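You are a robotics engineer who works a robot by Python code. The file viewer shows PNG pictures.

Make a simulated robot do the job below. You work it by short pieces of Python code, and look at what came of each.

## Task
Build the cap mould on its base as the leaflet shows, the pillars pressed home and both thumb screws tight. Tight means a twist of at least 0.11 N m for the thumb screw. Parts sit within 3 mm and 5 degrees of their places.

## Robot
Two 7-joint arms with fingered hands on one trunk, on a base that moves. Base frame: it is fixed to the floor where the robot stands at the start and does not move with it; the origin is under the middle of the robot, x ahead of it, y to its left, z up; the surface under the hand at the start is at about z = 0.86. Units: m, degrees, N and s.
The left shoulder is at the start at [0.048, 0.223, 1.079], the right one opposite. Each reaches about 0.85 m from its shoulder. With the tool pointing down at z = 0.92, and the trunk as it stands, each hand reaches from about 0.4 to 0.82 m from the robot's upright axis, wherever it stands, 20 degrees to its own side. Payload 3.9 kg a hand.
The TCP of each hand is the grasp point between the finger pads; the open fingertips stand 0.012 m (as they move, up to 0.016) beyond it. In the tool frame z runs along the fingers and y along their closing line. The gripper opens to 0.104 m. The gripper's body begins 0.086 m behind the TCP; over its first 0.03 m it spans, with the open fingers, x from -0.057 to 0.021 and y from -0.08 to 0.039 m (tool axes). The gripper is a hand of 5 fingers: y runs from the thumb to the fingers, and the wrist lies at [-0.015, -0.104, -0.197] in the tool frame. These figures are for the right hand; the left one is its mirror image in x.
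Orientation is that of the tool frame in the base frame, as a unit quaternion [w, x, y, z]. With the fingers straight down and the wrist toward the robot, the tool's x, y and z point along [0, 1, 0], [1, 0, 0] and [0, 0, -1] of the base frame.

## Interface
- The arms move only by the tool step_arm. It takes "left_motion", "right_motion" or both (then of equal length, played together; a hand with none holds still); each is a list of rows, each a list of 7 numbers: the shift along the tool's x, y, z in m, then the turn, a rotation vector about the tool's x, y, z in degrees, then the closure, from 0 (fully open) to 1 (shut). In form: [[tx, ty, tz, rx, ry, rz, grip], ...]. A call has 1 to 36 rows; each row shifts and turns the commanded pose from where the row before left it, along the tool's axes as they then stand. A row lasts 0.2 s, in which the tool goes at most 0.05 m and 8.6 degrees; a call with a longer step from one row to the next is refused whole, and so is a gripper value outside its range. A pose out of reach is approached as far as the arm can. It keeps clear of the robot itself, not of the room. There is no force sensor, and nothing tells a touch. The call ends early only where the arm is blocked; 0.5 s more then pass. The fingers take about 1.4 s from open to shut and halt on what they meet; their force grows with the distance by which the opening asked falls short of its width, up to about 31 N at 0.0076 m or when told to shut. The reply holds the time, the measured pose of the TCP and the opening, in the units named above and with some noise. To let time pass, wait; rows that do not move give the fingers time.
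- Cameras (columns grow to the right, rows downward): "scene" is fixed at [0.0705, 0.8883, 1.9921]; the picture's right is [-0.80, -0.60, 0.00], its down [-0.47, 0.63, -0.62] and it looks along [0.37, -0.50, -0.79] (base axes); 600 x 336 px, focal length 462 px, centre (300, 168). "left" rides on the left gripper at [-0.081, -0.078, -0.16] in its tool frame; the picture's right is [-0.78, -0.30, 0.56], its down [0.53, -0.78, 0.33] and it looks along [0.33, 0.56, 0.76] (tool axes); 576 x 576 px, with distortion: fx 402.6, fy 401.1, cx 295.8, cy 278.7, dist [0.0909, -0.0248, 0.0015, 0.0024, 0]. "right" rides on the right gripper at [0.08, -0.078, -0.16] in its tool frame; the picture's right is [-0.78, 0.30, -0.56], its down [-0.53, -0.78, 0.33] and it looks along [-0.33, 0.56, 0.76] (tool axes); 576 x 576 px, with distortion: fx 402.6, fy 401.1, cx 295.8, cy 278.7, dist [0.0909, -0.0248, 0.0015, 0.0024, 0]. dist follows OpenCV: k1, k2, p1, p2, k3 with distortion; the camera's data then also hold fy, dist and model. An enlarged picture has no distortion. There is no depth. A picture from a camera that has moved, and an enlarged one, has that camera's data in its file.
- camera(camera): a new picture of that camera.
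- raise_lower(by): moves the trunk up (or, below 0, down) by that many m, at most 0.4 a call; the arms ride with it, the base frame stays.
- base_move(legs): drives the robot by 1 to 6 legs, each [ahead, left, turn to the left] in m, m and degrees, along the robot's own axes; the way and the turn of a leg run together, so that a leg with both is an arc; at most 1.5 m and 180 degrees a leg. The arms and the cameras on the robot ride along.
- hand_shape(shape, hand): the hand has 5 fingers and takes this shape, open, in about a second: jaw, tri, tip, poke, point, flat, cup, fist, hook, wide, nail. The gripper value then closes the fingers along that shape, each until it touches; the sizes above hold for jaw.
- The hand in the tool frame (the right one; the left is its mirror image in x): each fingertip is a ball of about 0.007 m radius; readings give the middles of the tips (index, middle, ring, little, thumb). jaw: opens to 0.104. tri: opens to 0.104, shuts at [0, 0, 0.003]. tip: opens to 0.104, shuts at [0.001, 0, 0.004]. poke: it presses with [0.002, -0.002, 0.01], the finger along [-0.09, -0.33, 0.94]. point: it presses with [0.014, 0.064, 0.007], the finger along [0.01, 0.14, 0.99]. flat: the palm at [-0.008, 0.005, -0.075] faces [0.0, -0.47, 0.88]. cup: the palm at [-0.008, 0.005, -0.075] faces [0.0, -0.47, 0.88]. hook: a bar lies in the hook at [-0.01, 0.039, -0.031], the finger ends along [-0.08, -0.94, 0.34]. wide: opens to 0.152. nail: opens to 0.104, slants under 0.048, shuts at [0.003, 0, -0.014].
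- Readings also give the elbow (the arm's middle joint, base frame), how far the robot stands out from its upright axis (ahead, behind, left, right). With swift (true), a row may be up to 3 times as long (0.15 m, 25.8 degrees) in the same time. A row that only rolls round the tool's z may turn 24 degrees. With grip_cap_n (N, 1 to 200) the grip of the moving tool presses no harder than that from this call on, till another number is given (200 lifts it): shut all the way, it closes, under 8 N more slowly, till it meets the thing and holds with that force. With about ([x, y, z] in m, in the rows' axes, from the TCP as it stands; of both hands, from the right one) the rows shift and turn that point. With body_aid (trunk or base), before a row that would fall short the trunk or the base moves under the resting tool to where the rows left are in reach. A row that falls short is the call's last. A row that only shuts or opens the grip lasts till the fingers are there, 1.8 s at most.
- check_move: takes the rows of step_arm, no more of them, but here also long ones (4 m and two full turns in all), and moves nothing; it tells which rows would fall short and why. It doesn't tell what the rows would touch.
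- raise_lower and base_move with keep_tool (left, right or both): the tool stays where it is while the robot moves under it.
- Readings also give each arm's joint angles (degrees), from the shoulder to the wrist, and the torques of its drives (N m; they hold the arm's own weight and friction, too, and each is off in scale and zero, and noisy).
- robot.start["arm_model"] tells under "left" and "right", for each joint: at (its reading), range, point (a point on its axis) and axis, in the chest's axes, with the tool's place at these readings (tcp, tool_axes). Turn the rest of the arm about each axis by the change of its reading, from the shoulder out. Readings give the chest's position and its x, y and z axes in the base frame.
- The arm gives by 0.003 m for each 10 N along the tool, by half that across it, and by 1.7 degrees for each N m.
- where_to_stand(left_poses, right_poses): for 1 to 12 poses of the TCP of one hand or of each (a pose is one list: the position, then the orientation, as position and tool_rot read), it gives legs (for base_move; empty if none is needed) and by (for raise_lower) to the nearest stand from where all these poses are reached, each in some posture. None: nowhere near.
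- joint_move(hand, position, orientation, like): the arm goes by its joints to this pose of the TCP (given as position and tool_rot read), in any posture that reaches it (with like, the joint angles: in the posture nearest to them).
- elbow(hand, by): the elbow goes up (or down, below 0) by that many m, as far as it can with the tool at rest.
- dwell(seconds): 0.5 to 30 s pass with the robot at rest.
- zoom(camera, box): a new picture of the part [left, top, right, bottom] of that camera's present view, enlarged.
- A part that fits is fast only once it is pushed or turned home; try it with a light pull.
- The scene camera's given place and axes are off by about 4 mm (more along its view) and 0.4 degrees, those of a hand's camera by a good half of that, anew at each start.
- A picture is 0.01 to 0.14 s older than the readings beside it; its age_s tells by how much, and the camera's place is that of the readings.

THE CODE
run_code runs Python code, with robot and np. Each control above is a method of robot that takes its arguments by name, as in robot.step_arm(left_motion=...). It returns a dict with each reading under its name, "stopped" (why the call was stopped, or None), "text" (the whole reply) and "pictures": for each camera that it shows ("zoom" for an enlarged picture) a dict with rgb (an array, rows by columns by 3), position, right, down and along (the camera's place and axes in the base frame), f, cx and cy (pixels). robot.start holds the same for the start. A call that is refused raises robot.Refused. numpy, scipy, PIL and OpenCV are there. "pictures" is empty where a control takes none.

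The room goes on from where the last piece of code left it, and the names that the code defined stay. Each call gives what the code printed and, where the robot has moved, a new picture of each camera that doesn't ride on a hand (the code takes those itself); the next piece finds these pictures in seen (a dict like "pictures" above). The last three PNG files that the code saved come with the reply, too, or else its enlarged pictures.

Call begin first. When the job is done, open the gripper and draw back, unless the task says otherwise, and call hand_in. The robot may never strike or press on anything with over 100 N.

Request:
begin()

```text
The code runs in /workdir/runs/start0.
clock: 0.0
left_position: [0.3609, 0.4342, 1.1746]
left_tool_rot: [0.001, 0.707, 0.708, 0.0]
left_finger_gap: 0.1037
left_shape: jaw
left_fingertips: [[-0.0064, 0.058, 0.0031], [0.0107, 0.0591, 0.0041], [0.028, 0.0594, 0.0], [0.0422, 0.0571, -0.0189], [0.0005, -0.0587, 0.002]]
left_joint angles: [25.2, 108.2, 25.5, 102.9, 107.8, -91.2, 20.0]
left_joint torques: [3.57, 11.57, 4.52, -3.33, -0.32, 0.77, -0.01]
left_elbow: [0.0293, 0.5317, 1.1885]
right_position: [0.429, 0.0805, 1.1951]
right_tool_rot: [0.0, 0.707, 0.707, -0.002]
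right_finger_gap: 0.1039
right_shape: jaw
right_fingertips: [[0.0059, 0.0575, 0.0037], [-0.0112, 0.0593, 0.0041], [-0.028, 0.0587, -0.0005], [-0.0437, 0.0575, -0.0196], [0.0, -0.058, 0.0016]]
right_joint angles: [136.8, 3.1, -77.3, 80.5, -89.8, 102.9, -102.3]
right_joint torques: [16.87, 2.84, 2.37, -5.06, -0.69, -0.05, -0.07]
right_elbow: [0.3, -0.2214, 1.2899]
trunk travel left (down, up): [-0.2, 0.191]
robot x, y, heading: [-0.0014, -0.0009, 0.1]
stands out: [0.505, 0.415, 0.606, 0.284]
chest position: [0.0086, 0.0022, 1.0831]
chest axes: [[0.9913, -0.0003, -0.1318], [0.0, 1.0, -0.0023], [0.1318, 0.0023, 0.9913]]
at 0 s; pictures: scene
```

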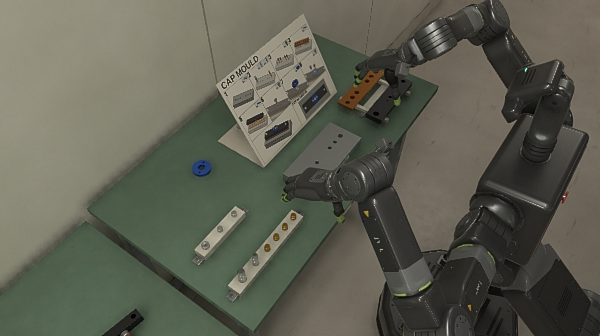

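```python
from PIL import Image
import numpy as np, json
def save(p,name):
    Image.fromarray(np.asarray(p['rgb']).astype('uint8')).save(name)
r=robot.zoom(camera='scene',box=[205,5,345,170])
print(r['text'])
p=r['pictures']['zoom']; print(p['rgb'].shape,{k:v for k,v in p.items() if k!='rgb'})
save(p,'a.png')
r=robot.camera(camera='left'); save(r['pictures']['left'],'l.png')
r=robot.camera(camera='right'); save(r['pictures']['right'],'r.png')
print(robot.start.keys())
print(robot.start['arm_model'])
```

```text
2.04 times; it has an f, cx and cy of its own
(336, 600, 3) {'position': array([0.0705, 0.8883, 1.9921]), 'right': array([-0.8018, -0.5975,  0.    ]), 'down': array([-0.4695,  0.6301, -0.6185]), 'along': array([ 0.3696, -0.496 , -0.7858]), 'f': 939.9, 'cx': 350.9, 'cy': 331.9, 'age_s': 0.076}
dict_keys(['stopped', 'text', 'clock', 'left_position', 'left_tool_rot', 'left_finger_gap', 'left_shape', 'left_fingertips', 'left_joint angles', 'left_joint torques', 'left_elbow', 'right_position', 'right_tool_rot', 'right_finger_gap', 'right_shape', 'right_fingertips', 'right_joint angles', 'right_joint torques', 'right_elbow', 'trunk travel left (down, up)', 'robot x, y, heading', 'stands out', 'chest position', 'chest axes', 'pictures', 'arm_model'])
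{'left': {'at': [25.22, 108.18, 25.54, 102.9, 107.8, -91.17, 20.05], 'range': [[-66.0, 170.0], [-23.0, 147.0], [-147.0, 147.0], [2.0, 144.0], [-164.0, 164.0], [-115.0, 115.0], [-172.0, 172.0]], 'point': [[0.0393, 0.151, 0.0009], [0.0393, 0.2205, 0.0011], [0.0262, 0.3139, 0.029], [0.0084, 0.5288, 0.1093], [0.072, 0.5134, 0.1833], [0.2067, 0.4426, 0.3216], [0.2453, 0.4427, 0.2825]], 'axis': [[0.0003, -1.0, -0.0023], [0.9044, -0.0007, 0.4266], [0.1334, -0.9494, -0.2843], [0.7556, 0.283, -0.5907], [-0.6549, 0.3445, -0.6727], [-0.2434, -0.9388, -0.2438], [-0.7019, -0.003, 0.7122]], 'slides': [False, False, False, False, False, False, False], 'tcp': [0.3363, 0.4283, 0.1398], 'tool_axes': [[-0.0008, 1.0, 0.0034], [0.9913, 0.0003, 0.1319], [0.1319, 0.0035, -0.9913]]}, 'right': {'at': [136.76, 3.09, -77.3, 80.48, -89.84, 102.94, -102.32], 'range': [[-66.0, 170.0], [-23.0, 147.0], [-147.0, 147.0], [2.0, 144.0], [-164.0, 164.0], [-115.0, 115.0], [-172.0, 172.0]], 'point': [[0.0394, -0.156, 0.0002], [0.0394, -0.2256, 0.0], [0.1066, -0.231, 0.0716], [0.2609, -0.2242, 0.2423], [0.2739, -0.1365, 0.2859], [0.2719, 0.0591, 0.3494], [0.3104, 0.0592, 0.3101]], 'axis': [[0.0003, -1.0, -0.0023], [0.7289, 0.0018, -0.6846], [0.6837, -0.0554, 0.7277], [-0.7191, -0.2212, 0.6588], [-0.0096, 0.9511, 0.3088], [-0.6968, 0.2151, -0.6842], [0.7011, 0.0033, -0.713]], 'slides': [False, False, False, False, False, False, False], 'tcp': [0.4012, 0.0748, 0.1675], 'tool_axes': [[-0.001, 1.0, 0.0036], [0.9914, 0.0005, 0.1309], [0.1309, 0.0037, -0.9914]]}}
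at 0 s; pictures: a.png, l.png, r.png
```

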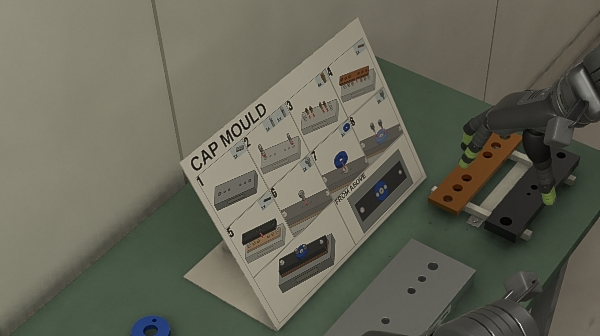

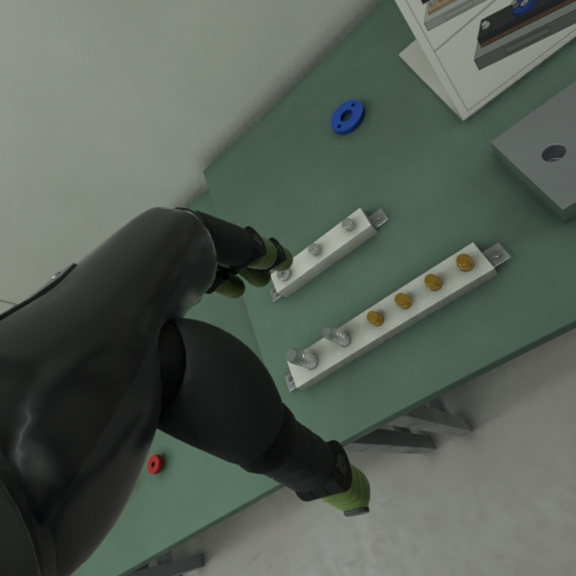

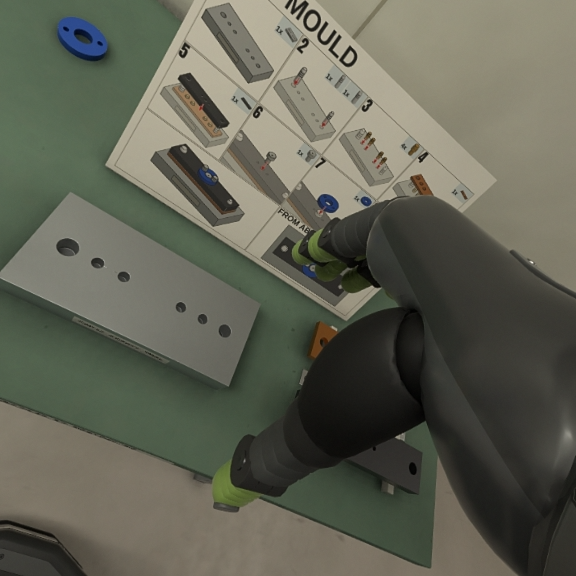

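```python
r=robot.zoom(camera='right',box=[170,0,370,200]); save(r['pictures']['zoom'],'a.png')
r=robot.zoom(camera='right',box=[120,50,320,250]); save(r['pictures']['zoom'],'b.png')
r=robot.zoom(camera='right',box=[290,80,490,280]); save(r['pictures']['zoom'],'c.png')
print(r['text'])
```

```text
2.92 times; it has an f, cx and cy of its own
at 0 s; pictures: a.png, b.png, c.png
```

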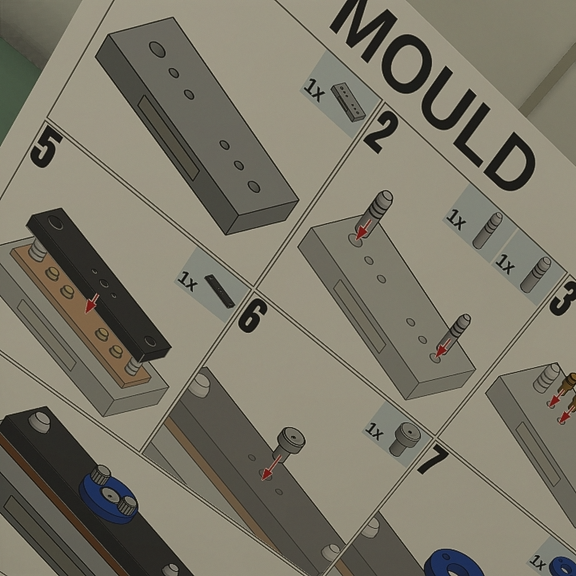

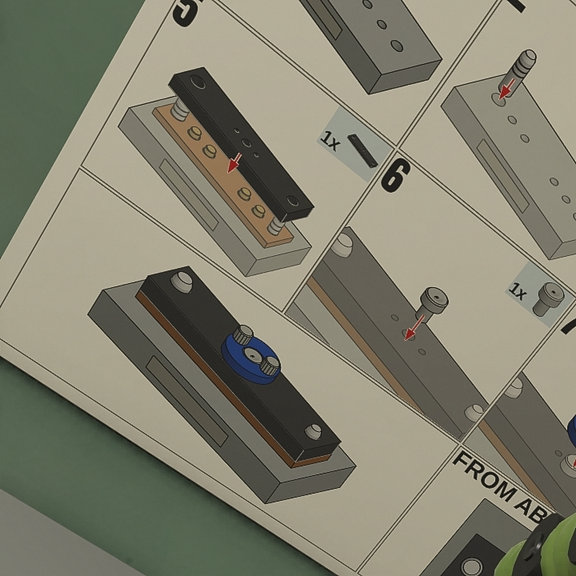

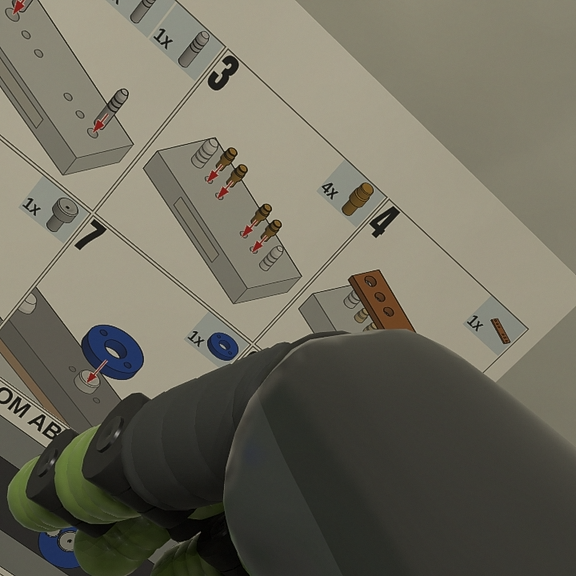

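```python
r=robot.zoom(camera='scene',box=[215,55,315,111]); save(r['pictures']['zoom'],'a.png')
r=robot.zoom(camera='scene',box=[250,20,350,76]); save(r['pictures']['zoom'],'b.png')
r=robot.zoom(camera='scene',box=[255,70,355,126]); save(r['pictures']['zoom'],'c.png')
print(r['text'])
```

```text
6.00 times; it has an f, cx and cy of its own
at 0 s; pictures: a.png, b.png, c.png
```

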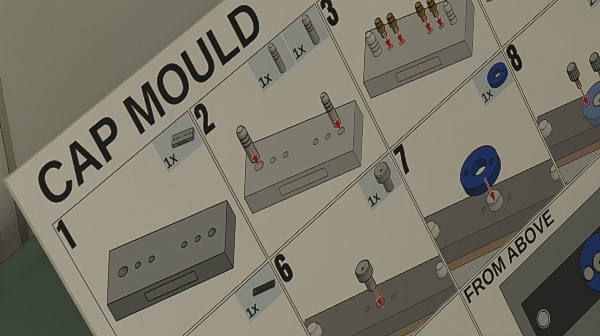

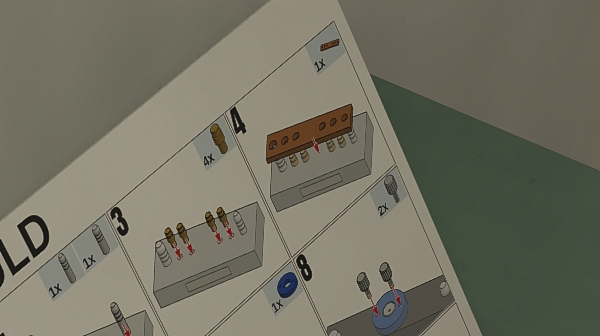

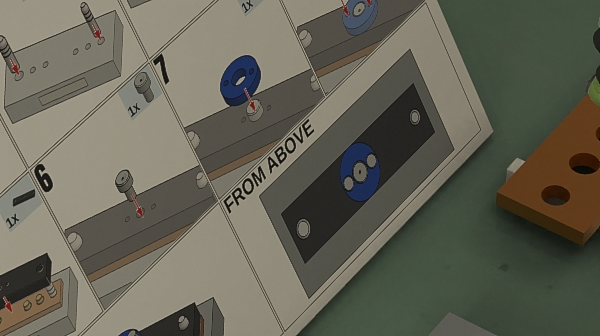

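```python
r=robot.zoom(camera='left',box=[270,190,400,320]); save(r['pictures']['zoom'],'a.png')
r=robot.zoom(camera='left',box=[275,280,405,410]); save(r['pictures']['zoom'],'b.png')
r=robot.zoom(camera='scene',box=[180,200,330,305]); save(r['pictures']['zoom'],'c.png')
print(r['text'])
```

```text
3.20 times; it has an f, cx and cy of its own
at 0 s; pictures: a.png, b.png, c.png
```

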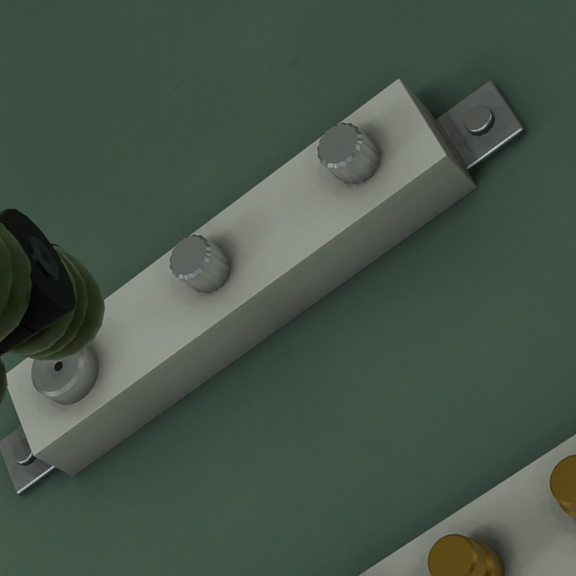

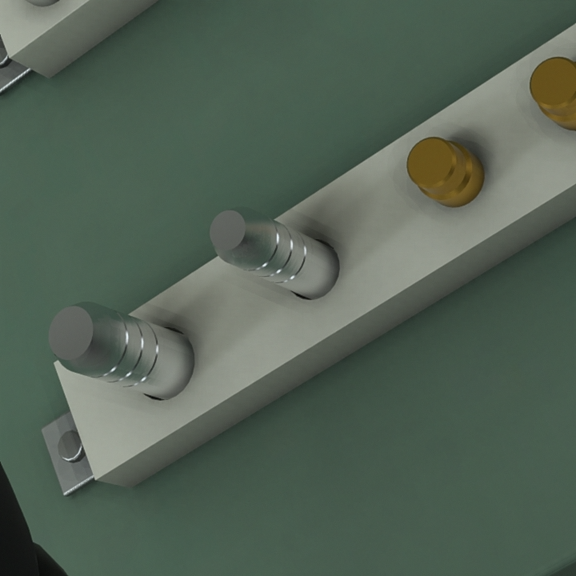

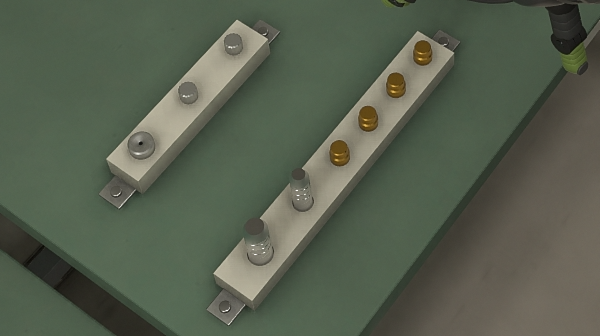

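```python
import cv2, time
from scipy.spatial.transform import Rotation as Rot
np.set_printoptions(precision=4,suppress=True,linewidth=160)
def q2R(q): return Rot.from_quat([q[1],q[2],q[3],q[0]]).as_matrix()
def R2q(R):
    q=Rot.from_matrix(R).as_quat(); return [q[3],q[0],q[1],q[2]]
def camR(p): return np.array([p['right'],p['down'],p['along']],float)
def Kof(p): return np.array([[p['f'],0,p['cx']],[0,p.get('fy',p['f']),p['cy']],[0,0,1.]])
def Dof(p): 
    d=p.get('dist',None); return np.zeros(5) if d is None else np.array(d,float)
def ray(p,u,v):
    n=cv2.undistortPoints(np.array([[[u,v]]],float),Kof(p),Dof(p))[0,0]
    d=camR(p).T@np.array([n[0],n[1],1.]); return np.array(p['position'],float),d/np.linalg.norm(d)
def onz(p,u,v,z):
    o,d=ray(p,u,v); return o+d*(z-o[2])/d[2]
def proj(p,X):
    X=np.atleast_2d(np.array(X,float)); c=(X-np.array(p['position']))@camR(p).T
    n=c[:,:2]/c[:,2:3]; k1,k2,p1,p2,k3=Dof(p); x,y=n[:,0],n[:,1]; r2=x*x+y*y
    f=1+k1*r2+k2*r2**2+k3*r2**3
    xd=x*f+2*p1*x*y+p2*(r2+2*x*x); yd=y*f+p1*(r2+2*y*y)+2*p2*x*y
    K=Kof(p); return np.stack([K[0,0]*xd+K[0,2],K[1,1]*yd+K[1,2]],1)
def tri(obs):
    A=np.zeros((3,3)); b=np.zeros(3); rs=[]
    for p,u,v in obs:
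        o,d=ray(p,u,v); M=np.eye(3)-np.outer(d,d); A+=M; b+=M@o; rs.append((o,M))
    X=np.linalg.solve(A,b); return X,[round(float(np.linalg.norm(M@(X-o))),4) for o,M in rs]
def ortho(p,cx,cy,z,half,n=800,grid=0.01,name=None):
    # top view: up = +x, left = +y
    s=2*half/n; ii,jj=np.meshgrid(np.arange(n),np.arange(n),indexing='ij')
    X=cx+half-(ii+.5)*s; Y=cy+half-(jj+.5)*s
    uv=proj(p,np.stack([X.ravel(),Y.ravel(),np.full(n*n,z)],1)).reshape(n,n,2).astype('float32')
    im=cv2.remap(np.ascontiguousarray(p['rgb']).astype('uint8'),uv[...,0],uv[...,1],cv2.INTER_CUBIC)
    if grid:
        ov=im.copy()
        for x in np.arange(np.ceil((cx-half)/grid),np.floor((cx+half)/grid)+1)*grid:
            i=int(round((cx+half-x)/s-.5)); cv2.line(ov,(0,i),(n,i),(255,255,0),1); cv2.putText(im,'%.3f'%x,(2,i-2),0,.4,(255,255,0),1);cv2.putText(ov,'%.3f'%x,(2,i-2),0,.4,(255,255,0),1)
        for y in np.arange(np.ceil((cy-half)/grid),np.floor((cy+half)/grid)+1)*grid:
            j=int(round((cy+half-y)/s-.5)); cv2.line(ov,(j,0),(j,n),(255,255,0),1); cv2.putText(im,'%.3f'%y,(j+2,12),0,.4,(255,255,0),1);cv2.putText(ov,'%.3f'%y,(j+2,12),0,.4,(255,255,0),1)
        im=cv2.addWeighted(im,.75,ov,.25,0)
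    if name: Image.fromarray(im).save(name)
    return im
def cam(c): return robot.camera(camera=c)['pictures'][c]
def zoom(c,box): return robot.zoom(camera=c,box=[int(round(b)) for b in box])['pictures']['zoom']
S0=cam('scene'); L0=cam('left'); R0=cam('right')
print({k:v for k,v in L0.items() if k!='rgb'})
print('ring',tri([(S0,202,167),(L0,347,116),(R0,83,37)]))
print('bighole',tri([(L0,554,153),(R0,68,247)]))
print('base corner',tri([(L0,492,142),(R0,71,193)]))
print('core4',tri([(L0,465,260),(S0,180+422/4*1.0,200+46/3.2)]))
ortho(S0,0.55,0.2,0.86,0.55,900,0.1,'a.png')
ortho(R0,0.5,0.1,0.89,0.25,900,0.05,'b.png')
ortho(L0,0.5,0.5,0.89,0.25,900,0.05,'c.png')
```

```text
{'position': array([0.2828, 0.3539, 1.3327]), 'right': array([-0.2963, -0.7774, -0.5548]), 'down': array([-0.7772,  0.5339, -0.3328]), 'along': array([ 0.555 ,  0.3327, -0.7625]), 'f': 402.6, 'cx': 295.8, 'cy': 278.7, 'fy': 401.1, 'dist': array([ 0.0909, -0.0248,  0.0015,  0.0024,  0.    ]), 'model': 'radial', 'age_s': 0.097}
ring (array([0.8324, 0.3663, 0.8755]), [0.0073, 0.0051, 0.0023])
bighole (array([0.5496, 0.2194, 0.8932]), [0.0008, 0.0008])
base corner (array([0.6078, 0.2519, 0.8922]), [0.0008, 0.0008])
core4 (array([0.5164, 0.3462, 0.8732]), [0.0119, 0.0119])
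at 0 s; pictures: a.png, b.png, c.png
```

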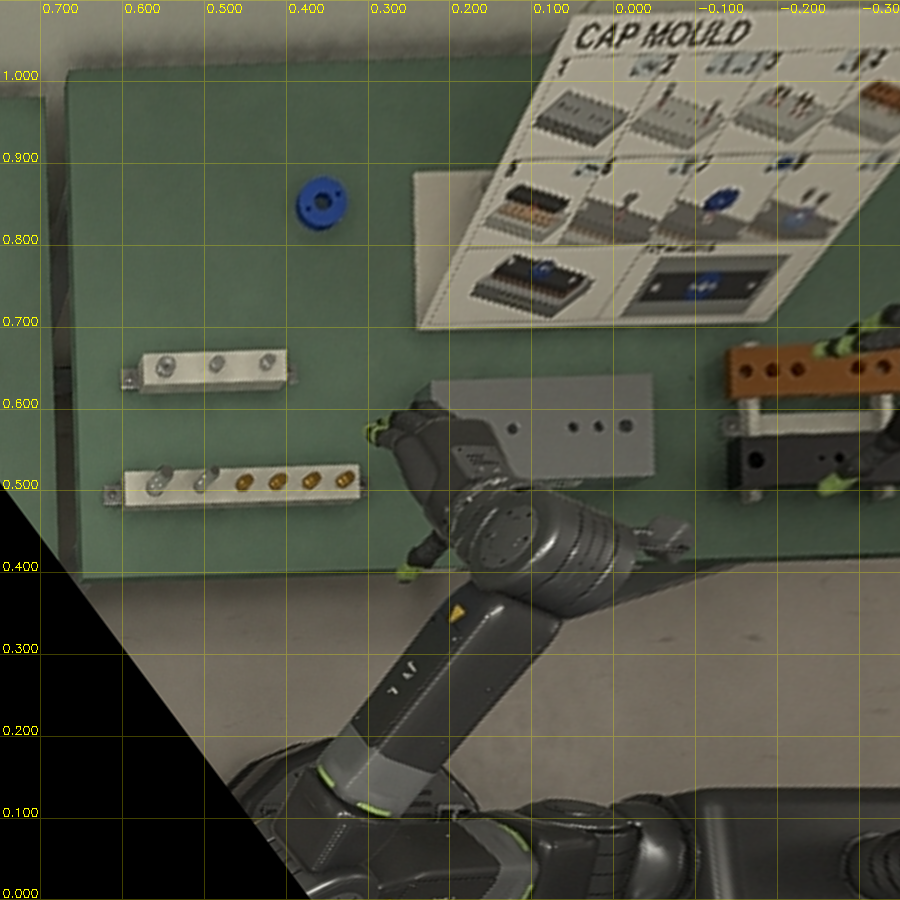

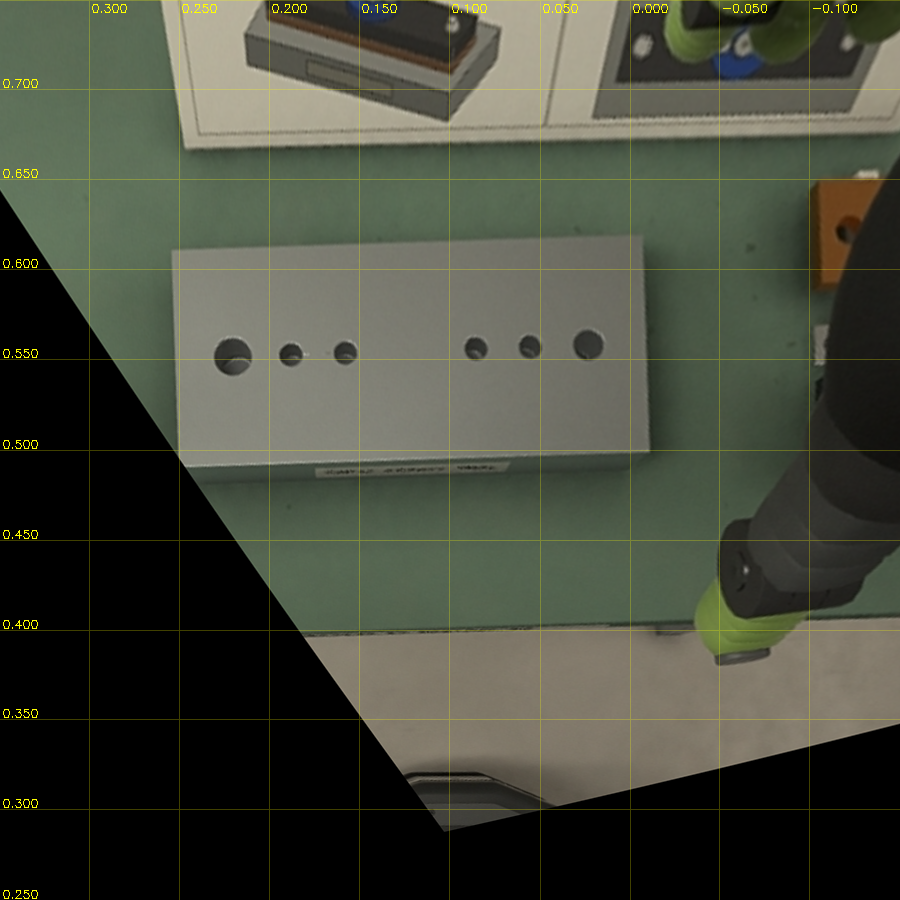

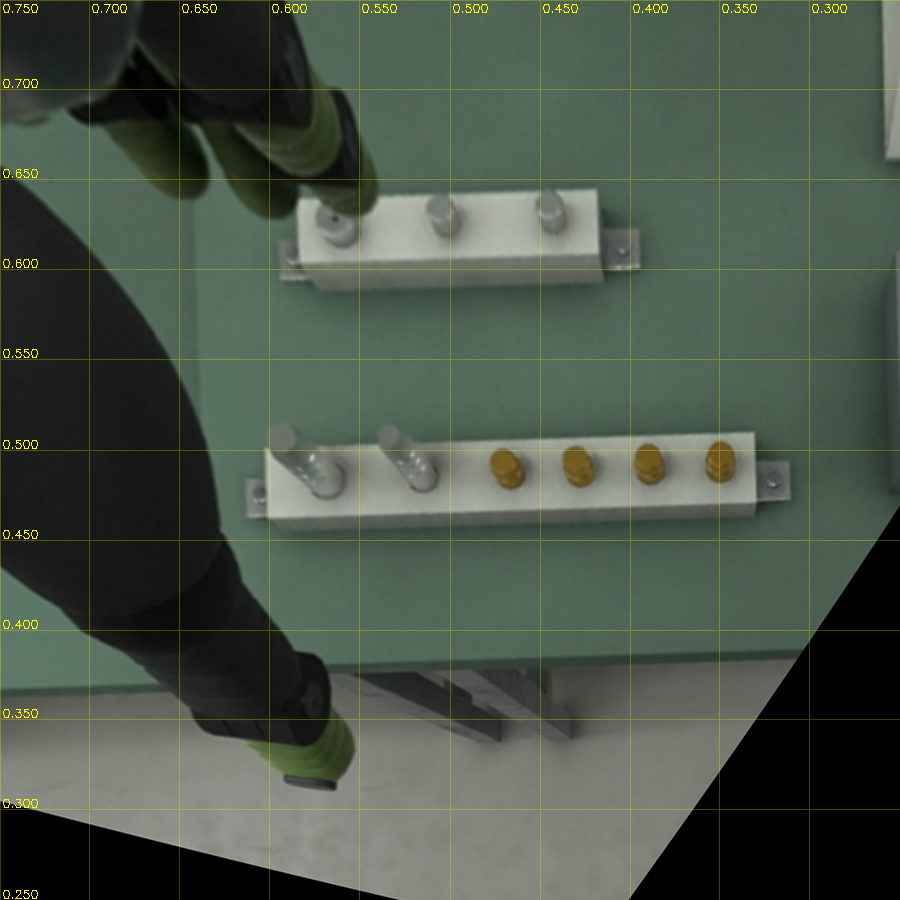

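```python
r=robot.camera(camera='left'); print(r.keys()); print(r['text'])
P=[];Q=[]
for i in range(6):
    r=robot.dwell(seconds=0.5); P.append(r['left_position']); Q.append(r['left_tool_rot'])
print(np.array(P),np.array(Q)); print(r['text'])
for i in range(5):
    p=cam('left'); print(p['position'],p['along'],p['right'])
```

```text
dict_keys(['stopped', 'text', 'taken', 'pictures'])
taken
[[0.3614 0.4341 1.1743]
 [0.3613 0.4341 1.1743]
 [0.3613 0.4341 1.1744]
 [0.3613 0.4341 1.1743]
 [0.3613 0.4341 1.1743]
 [0.3613 0.4341 1.1743]] [[ 0.001  0.707  0.708  0.   ]
 [ 0.001  0.707  0.708 -0.001]
 [ 0.001  0.707  0.708 -0.001]
 [ 0.001  0.707  0.708 -0.001]
 [ 0.001  0.707  0.708 -0.001]
 [ 0.001  0.707  0.708 -0.001]]
clock: 3.1
left_position: [0.3613, 0.4341, 1.1743]
left_tool_rot: [0.001, 0.707, 0.708, -0.001]
left_finger_gap: 0.1037
left_shape: jaw
left_fingertips: [[-0.0064, 0.058, 0.0031], [0.0107, 0.0591, 0.0041], [0.028, 0.0594, 0.0], [0.0422, 0.0571, -0.0189], [0.0005, -0.0587, 0.002]]
left_joint angles: [25.1, 108.2, 25.5, 102.9, 107.8, -91.1, 20.1]
left_joint torques: [3.68, 11.78, 4.32, -3.17, -0.34, 0.77, 0.01]
left_elbow: [0.0333, 0.5331, 1.1892]
right_position: [0.4294, 0.0803, 1.1952]
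right_tool_rot: [0.0, 0.707, 0.707, -0.002]
right_finger_gap: 0.1039
right_shape: jaw
right_fingertips: [[0.0059, 0.0575, 0.0037], [-0.0112, 0.0593, 0.0041], [-0.028, 0.0587, -0.0005], [-0.0437, 0.0575, -0.0196], [0.0, -0.058, 0.0016]]
right_joint angles: [136.8, 3.1, -77.3, 80.3, -89.9, 103.0, -102.5]
right_joint torques: [16.76, 2.84, 2.42, -5.01, -0.67, -0.04, -0.06]
right_elbow: [0.3, -0.2214, 1.2899]
trunk travel left (down, up): [-0.2, 0.191]
robot x, y, heading: [-0.0014, -0.0009, 0.1]
stands out: [0.506, 0.415, 0.606, 0.283]
chest position: [0.0085, 0.0022, 1.0831]
chest axes: [[0.9913, -0.0003, -0.1318], [0.0, 1.0, -0.0023], [0.1318, 0.0023, 0.9913]]
[0.2832 0.3539 1.3326] [ 0.5546  0.3319 -0.7631] [-0.2966 -0.7779 -0.5539]
[0.2832 0.3539 1.3326] [ 0.5546  0.3319 -0.7631] [-0.2966 -0.7779 -0.5539]
[0.2832 0.3539 1.3326] [ 0.5546  0.3319 -0.7631] [-0.2966 -0.7779 -0.5539]
[0.2832 0.3539 1.3326] [ 0.5546  0.3319 -0.7631] [-0.2966 -0.7779 -0.5539]
[0.2832 0.3539 1.3326] [ 0.5546  0.3319 -0.7631] [-0.2966 -0.7779 -0.5539]
at 3 s; pictures: scene
```

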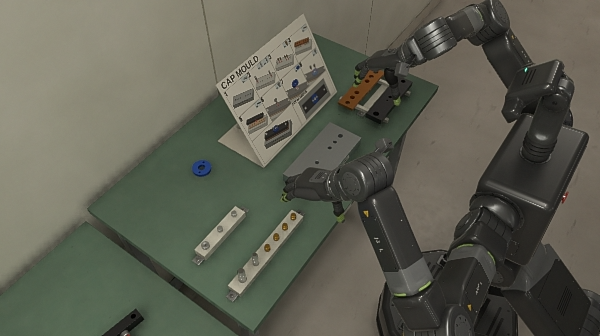

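```python
last=r
GR={'left':0.0,'right':0.0}
def upd(r):
    global last
    if 'left_position' in r: last=r
    if r.get('stopped'): print('STOPPED:',r['stopped'])
    return r
def pose(h): return np.array(last[h+'_position'],float), q2R(last[h+'_tool_rot'])
DOWN=np.array([[0,1,0],[1,0,0],[0,0,-1.]]).T
def Rz(a): return Rot.from_euler('z',a,degrees=True).as_matrix()
def Rx(a): return Rot.from_euler('x',a,degrees=True).as_matrix()
def Ry(a): return Rot.from_euler('y',a,degrees=True).as_matrix()
def down(yaw=0): return Rz(yaw)@DOWN
CMD={h:pose(h) for h in ('left','right')}
def mkrows(p0,R0,p1,R1,g0,g1,step=0.03,astep=7,nmin=1):
    rv=Rot.from_matrix(R0.T@R1).as_rotvec(); ang=np.degrees(np.linalg.norm(rv))
    n=max(nmin,int(np.ceil(np.linalg.norm(p1-p0)/step-1e-9)),int(np.ceil(ang/astep-1e-9)))
    rows=[];R=R0.copy(); dR=Rot.from_rotvec(rv/n).as_matrix()
    for i in range(n):
        t=R.T@((p1-p0)/n); rows.append([*map(float,t),*map(float,np.degrees(rv/n)),float(g0+(g1-g0)*(i+1)/n)]); R=R@dR
    return rows
def err(h,p,R):
    pm,Rm=pose(h); return (pm-p)*1000, np.degrees(Rot.from_matrix(Rm@R.T).as_rotvec())
def show(h):
    pm,Rm=pose(h); e,a=err(h,*CMD[h])
    print(h,'p',pm,'err mm',np.round(e,1),'deg',np.round(a,2),'gap',last[h+'_finger_gap'],'J',last[h+'_joint angles'])
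def move(h,p=None,R=None,g=None,step=0.03,astep=7,nmin=1,quiet=False,frm=None,**kw):
    p0,R0=CMD[h] if frm is None else frm
    p1=p0 if p is None else np.array(p,float); R1=R0 if R is None else R
    g1=GR[h] if g is None else g
    rows=mkrows(p0,R0,p1,R1,GR[h],g1,step,astep,nmin)
    for i in range(0,len(rows),36):
        r=upd(robot.step_arm(**{h+'_motion':rows[i:i+36]},**kw))
        if r.get('stopped'): 
            print(r['text'][:600]); CMD[h]=pose(h); GR[h]=g1; return r
    CMD[h]=(p1.copy(),R1.copy()); GR[h]=g1
    if not quiet: show(h)
    return r
def chk(h,p,R):
    p0,R0=CMD[h]; rows=mkrows(p0,R0,np.array(p,float),R,GR[h],GR[h],0.1,20)
    r=robot.check_move(**{h+'_motion':rows}); return r['text']
def shape(h,s):
    r=upd(robot.hand_shape(shape=s,hand=h)); GR[h]=0.0; print(s,r[h+'_fingertips'],r[h+'_finger_gap']); return r
def grip(h,g,**kw):
    r=upd(robot.step_arm(**{h+'_motion':[[0,0,0,0,0,0,float(g)]]},**kw)); GR[h]=g
    print('grip',g,'gap',r[h+'_finger_gap'],r[h+'_fingertips']); return r
ims=[]
for s in ['tri','tip','nail']:
    shape('left',s); 
    grip('left',0.6); grip('left',0.82); p=zoom('left',[150,200,450,500]); ims.append(p['rgb']); 
    grip('left',1.0)
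    save(p,s+'.png')
show('left')
```

```text
tri [[-0.0082, 0.0578, 0.0023], [0.0086, 0.0586, 0.0035], [0.0254, -0.0078, -0.0509], [0.0368, -0.0092, -0.0546], [0.0005, -0.0587, 0.002]] 0.1021
grip 0.6 gap 0.0423 [[-0.0091, 0.0286, 0.0049], [0.009, 0.0269, 0.0024], [0.0249, -0.0072, -0.0555], [0.0372, -0.008, -0.0613], [0.0008, -0.0288, 0.0029]]
grip 0.82 gap 0.0186 [[-0.0074, 0.0152, 0.004], [0.0092, 0.0154, 0.0037], [0.0249, -0.0072, -0.0555], [0.036, -0.0086, -0.0619], [-0.0002, -0.0149, 0.0019]]
grip 1.0 gap 0.0 [[-0.0083, 0.0032, 0.0044], [0.0086, 0.0033, 0.0038], [0.0249, -0.0072, -0.0555], [0.036, -0.0086, -0.0619], [-0.0003, -0.0065, 0.0029]]
tip [[-0.0018, 0.0546, 0.0043], [0.0087, -0.0056, -0.0444], [0.0254, -0.0084, -0.0559], [0.036, -0.0086, -0.0619], [0.0009, -0.0507, 0.0043]] 0.092
grip 0.6 gap 0.0399 [[0.0001, 0.0281, 0.004], [0.0091, -0.0042, -0.0472], [0.0251, -0.0064, -0.0546], [0.036, -0.0086, -0.0619], [0.0, -0.0285, 0.0028]]
grip 0.82 gap 0.0168 [[-0.0004, 0.0145, 0.003], [0.0091, -0.0042, -0.0472], [0.0245, -0.0065, -0.0551], [0.036, -0.0086, -0.0619], [0.0001, -0.0151, 0.003]]
grip 1.0 gap 0.0 [[-0.0015, 0.0029, 0.0046], [0.0089, -0.0032, -0.049], [0.0248, -0.0067, -0.057], [0.0365, -0.0079, -0.064], [0.0014, -0.0056, 0.0027]]
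nail [[-0.0003, 0.0536, 0.0039], [0.0084, -0.0045, -0.0471], [0.0245, -0.0072, -0.0558], [0.0348, -0.0079, -0.0637], [0.0001, -0.055, 0.0028]] 0.0938
grip 0.6 gap 0.0454 [[-0.0018, 0.0276, -0.0135], [0.0084, -0.0045, -0.0471], [0.0245, -0.0072, -0.0558], [0.0356, -0.0077, -0.0622], [-0.0012, -0.0299, -0.015]]
grip 0.82 gap 0.0181 [[-0.0033, 0.0153, -0.0142], [0.0084, -0.0045, -0.0471], [0.0248, -0.0077, -0.0548], [0.0356, -0.0077, -0.0622], [-0.0029, -0.0167, -0.0145]]
grip 1.0 gap 0.0 [[-0.0038, 0.0035, -0.0143], [0.009, -0.005, -0.0495], [0.0241, -0.0067, -0.0552], [0.0363, -0.0082, -0.0633], [-0.002, -0.0069, -0.0157]]
left p [0.362  0.4332 1.1767] err mm [ 0.7 -0.9  2.4] deg [0. 0. 0.] gap 0.0 J [25.1, 108.5, 25.7, 102.9, 108.1, -91.1, 20.2]
at 20 s; pictures: scene, tri.png, tip.png, nail.png
```

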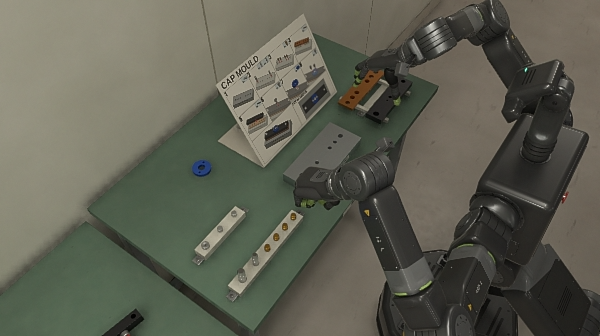

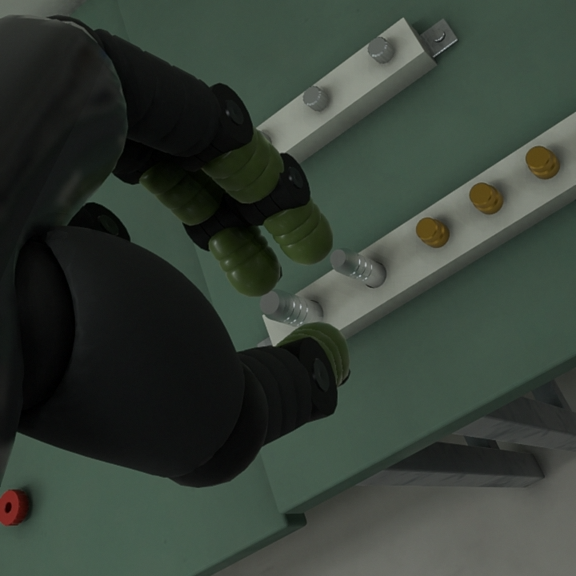

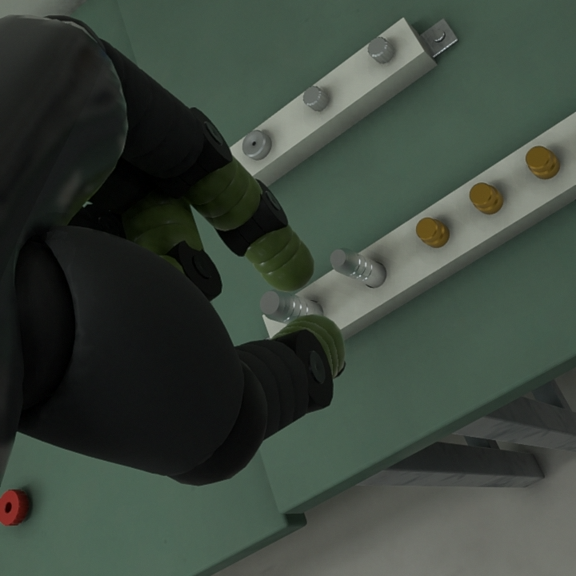

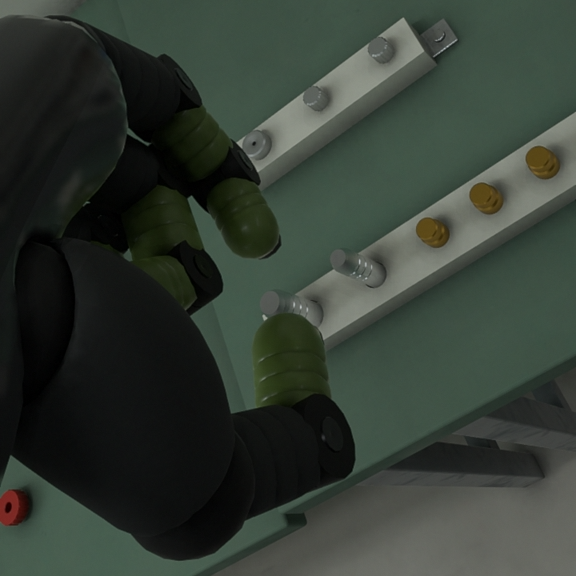

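```python
shape('left','tri'); grip('left',0.6)
CMD['left']=pose('left')
for p in [(0.485,0.567,0.92),(0.55,0.22,0.92),(0.556,0.02,0.92),(0.62,0.57,0.9),(0.55,0.12,1.05)]:
    print(p,chk('left',p,down(0)))
for p in [(0.5,-0.2,1.1),(0.52,-0.22,0.9),(0.62,-0.22,0.9),(0.555,0.12,0.92)]:
    print(p,chk('right',p,down(0)))
```

```text
tri [[-0.0073, 0.0537, 0.0045], [0.0085, 0.0522, 0.0037], [0.0249, -0.0079, -0.0563], [0.0363, -0.0082, -0.0633], [-0.0008, -0.0553, 0.0029]] 0.0933
grip 0.6 gap 0.0407 [[-0.0088, 0.0273, 0.0048], [0.0093, 0.0288, 0.0034], [0.0259, -0.0062, -0.056], [0.0358, -0.0079, -0.0616], [-0.0007, -0.0283, 0.0036]]
(0.485, 0.567, 0.92) every row is in reach
left fingertips at the last pose, as now bent (base frame): [[0.511, 0.558, 0.916], [0.512, 0.576, 0.916], [0.477, 0.592, 0.976], [0.476, 0.603, 0.982], [0.456, 0.567, 0.917]]
(0.55, 0.22, 0.92) every row is in reach
left fingertips at the last pose, as now bent (base frame): [[0.575, 0.211, 0.915], [0.576, 0.229, 0.915], [0.541, 0.245, 0.975], [0.54, 0.256, 0.981], [0.52, 0.22, 0.916]]
(0.556, 0.02, 0.92) left hand would fall short: row 6 (row 6: joint 1, 2 at its end (1 is at the shoulder); short by 0.083 m and 0.0 degrees; another posture of the arm reaches the last pose; with body_aid the robot looks for a place from which the rows are in reach)
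left fingertips at the last pose, as now bent (base frame): [[0.581, 0.011, 0.914], [0.582, 0.029, 0.914], [0.547, 0.045, 0.974], [0.546, 0.056, 0.98], [0.526, 0.02, 0.915]]
(0.62, 0.57, 0.9) every row is in reach
left fingertips at the last pose, as now bent (base frame): [[0.646, 0.561, 0.896], [0.647, 0.579, 0.896], [0.612, 0.595, 0.956], [0.611, 0.606, 0.962], [0.591, 0.57, 0.897]]
(0.55, 0.12, 1.05) every row is in reach
left fingertips at the last pose, as now bent (base frame): [[0.575, 0.11, 1.044], [0.576, 0.128, 1.045], [0.541, 0.144, 1.105], [0.54, 0.155, 1.111], [0.52, 0.119, 1.046]]
(0.5, -0.2, 1.1) every row is in reach
right fingertips at the last pose, as now bent (base frame): [[0.557, -0.195, 1.097], [0.558, -0.212, 1.096], [0.558, -0.229, 1.1], [0.556, -0.244, 1.119], [0.44, -0.201, 1.098]]
(0.52, -0.22, 0.9) every row is in reach
right fingertips at the last pose, as now bent (base frame): [[0.578, -0.214, 0.897], [0.579, -0.231, 0.896], [0.579, -0.248, 0.9], [0.577, -0.263, 0.919], [0.461, -0.22, 0.898]]
(0.62, -0.22, 0.9) every row is in reach
right fingertips at the last pose, as now bent (base frame): [[0.678, -0.214, 0.897], [0.679, -0.231, 0.896], [0.679, -0.248, 0.9], [0.677, -0.263, 0.919], [0.561, -0.22, 0.898]]
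(0.555, 0.12, 0.92) every row is in reach
right fingertips at the last pose, as now bent (base frame): [[0.612, 0.126, 0.918], [0.613, 0.109, 0.917], [0.613, 0.092, 0.921], [0.611, 0.077, 0.94], [0.495, 0.12, 0.919]]
at 22 s; pictures: scene
```

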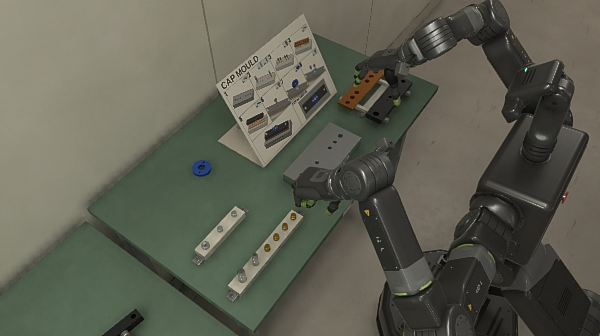

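```python
CMD['right']=pose('right')
RP=[]
move('right',(0.44,-0.10,1.15),down(0)); RP.append(cam('right'))
move('right',(0.46,-0.30,1.10),down(0)); RP.append(cam('right'))
save(RP[0],'a.png'); save(RP[1],'b.png')
r=upd(robot.dwell(seconds=1)); show('right'); show('left')
```

```text
right p [ 0.4394 -0.1026  1.1509] err mm [-0.6 -2.6  0.9] deg [-0.08  0.08  0.  ] gap 0.1039 J [136.9, 35.6, -84.6, 106.9, -86.3, 95.8, -108.5]
right p [ 0.46   -0.3007  1.1003] err mm [ 0.  -0.7  0.3] deg [-0.08  0.08  0.  ] gap 0.1039 J [130.8, 66.4, -87.1, 111.2, -91.6, 89.9, -135.2]
right p [ 0.4596 -0.3009  1.0999] err mm [-0.4 -0.9 -0.1] deg [-0.08  0.08  0.  ] gap 0.1039 J [130.7, 66.5, -87.2, 111.3, -91.6, 89.9, -135.2]
left p [0.3599 0.4311 1.1767] err mm [-2.1 -2.1  0. ] deg [ 0.08 -0.08  0.  ] gap 0.0411 J [25.2, 108.2, 25.6, 102.8, 107.9, -91.2, 20.1]
at 28 s; pictures: scene, a.png, b.png
```

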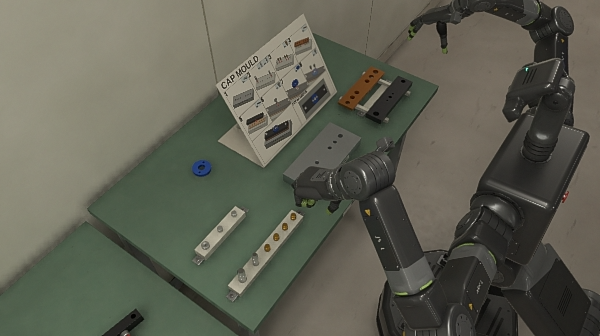

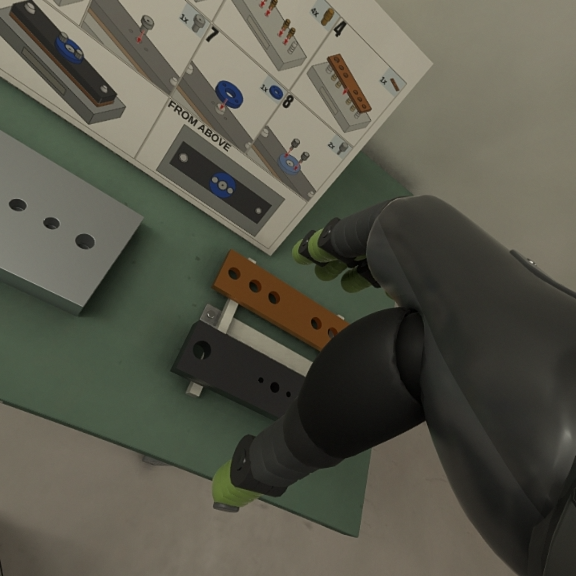

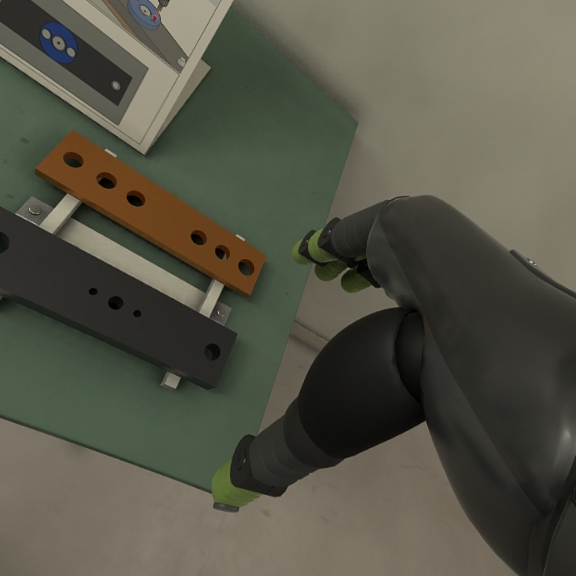

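```python
print(last['chest position'],last['chest axes'],last['robot x, y, heading'])
print('or1',tri([(RP[0],234,273),(RP[1],73,160)]))
print('or3',tri([(RP[0],274,297),(RP[1],136,198)]))
print('or4',tri([(RP[0],316,323),(RP[1],198,237)]))
print('bl c',tri([(RP[0],274,387),(RP[1],115,303)]))
print('base6',tri([(RP[0],85,241),(R0,224,331)]))
print('base4',tri([(RP[0],17,205),(R0,181,307)]))
move('right',(0.44,-0.10,1.15),down(0)); 
save(zoom('right',[270,0,430,160]),'a.png');save(zoom('right',[150,70,350,270]),'b.png')
ortho(RP[1],0.57,-0.22,0.892,0.15,900,0.02,'c.png')
```

```text
[0.0087, 0.0002, 1.0833] [[0.9914, 0.0, -0.1311], [0.0, 1.0, -0.0004], [0.1311, 0.0004, 0.9914]] [-0.0014, -0.0009, 0.1]
or1 (array([ 0.6237, -0.127 ,  0.887 ]), [0.0002, 0.0002])
or3 (array([ 0.6262, -0.1885,  0.8876]), [0.0001, 0.0001])
or4 (array([ 0.6275, -0.259 ,  0.8886]), [0.0001, 0.0001])
bl c (array([ 0.5182, -0.2279,  0.895 ]), [0.0001, 0.0001])
base6 (array([0.5568, 0.024 , 0.8926]), [0.0004, 0.0004])
base4 (array([0.5537, 0.0858, 0.8951]), [0.0004, 0.0004])
right p [ 0.4404 -0.101   1.151 ] err mm [ 0.4 -1.   1. ] deg [-0.08  0.08  0.  ] gap 0.1039 J [136.3, 35.4, -84.0, 106.8, -86.7, 96.3, -108.3]
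at 30 s; pictures: scene, a.png, b.png, c.png
```

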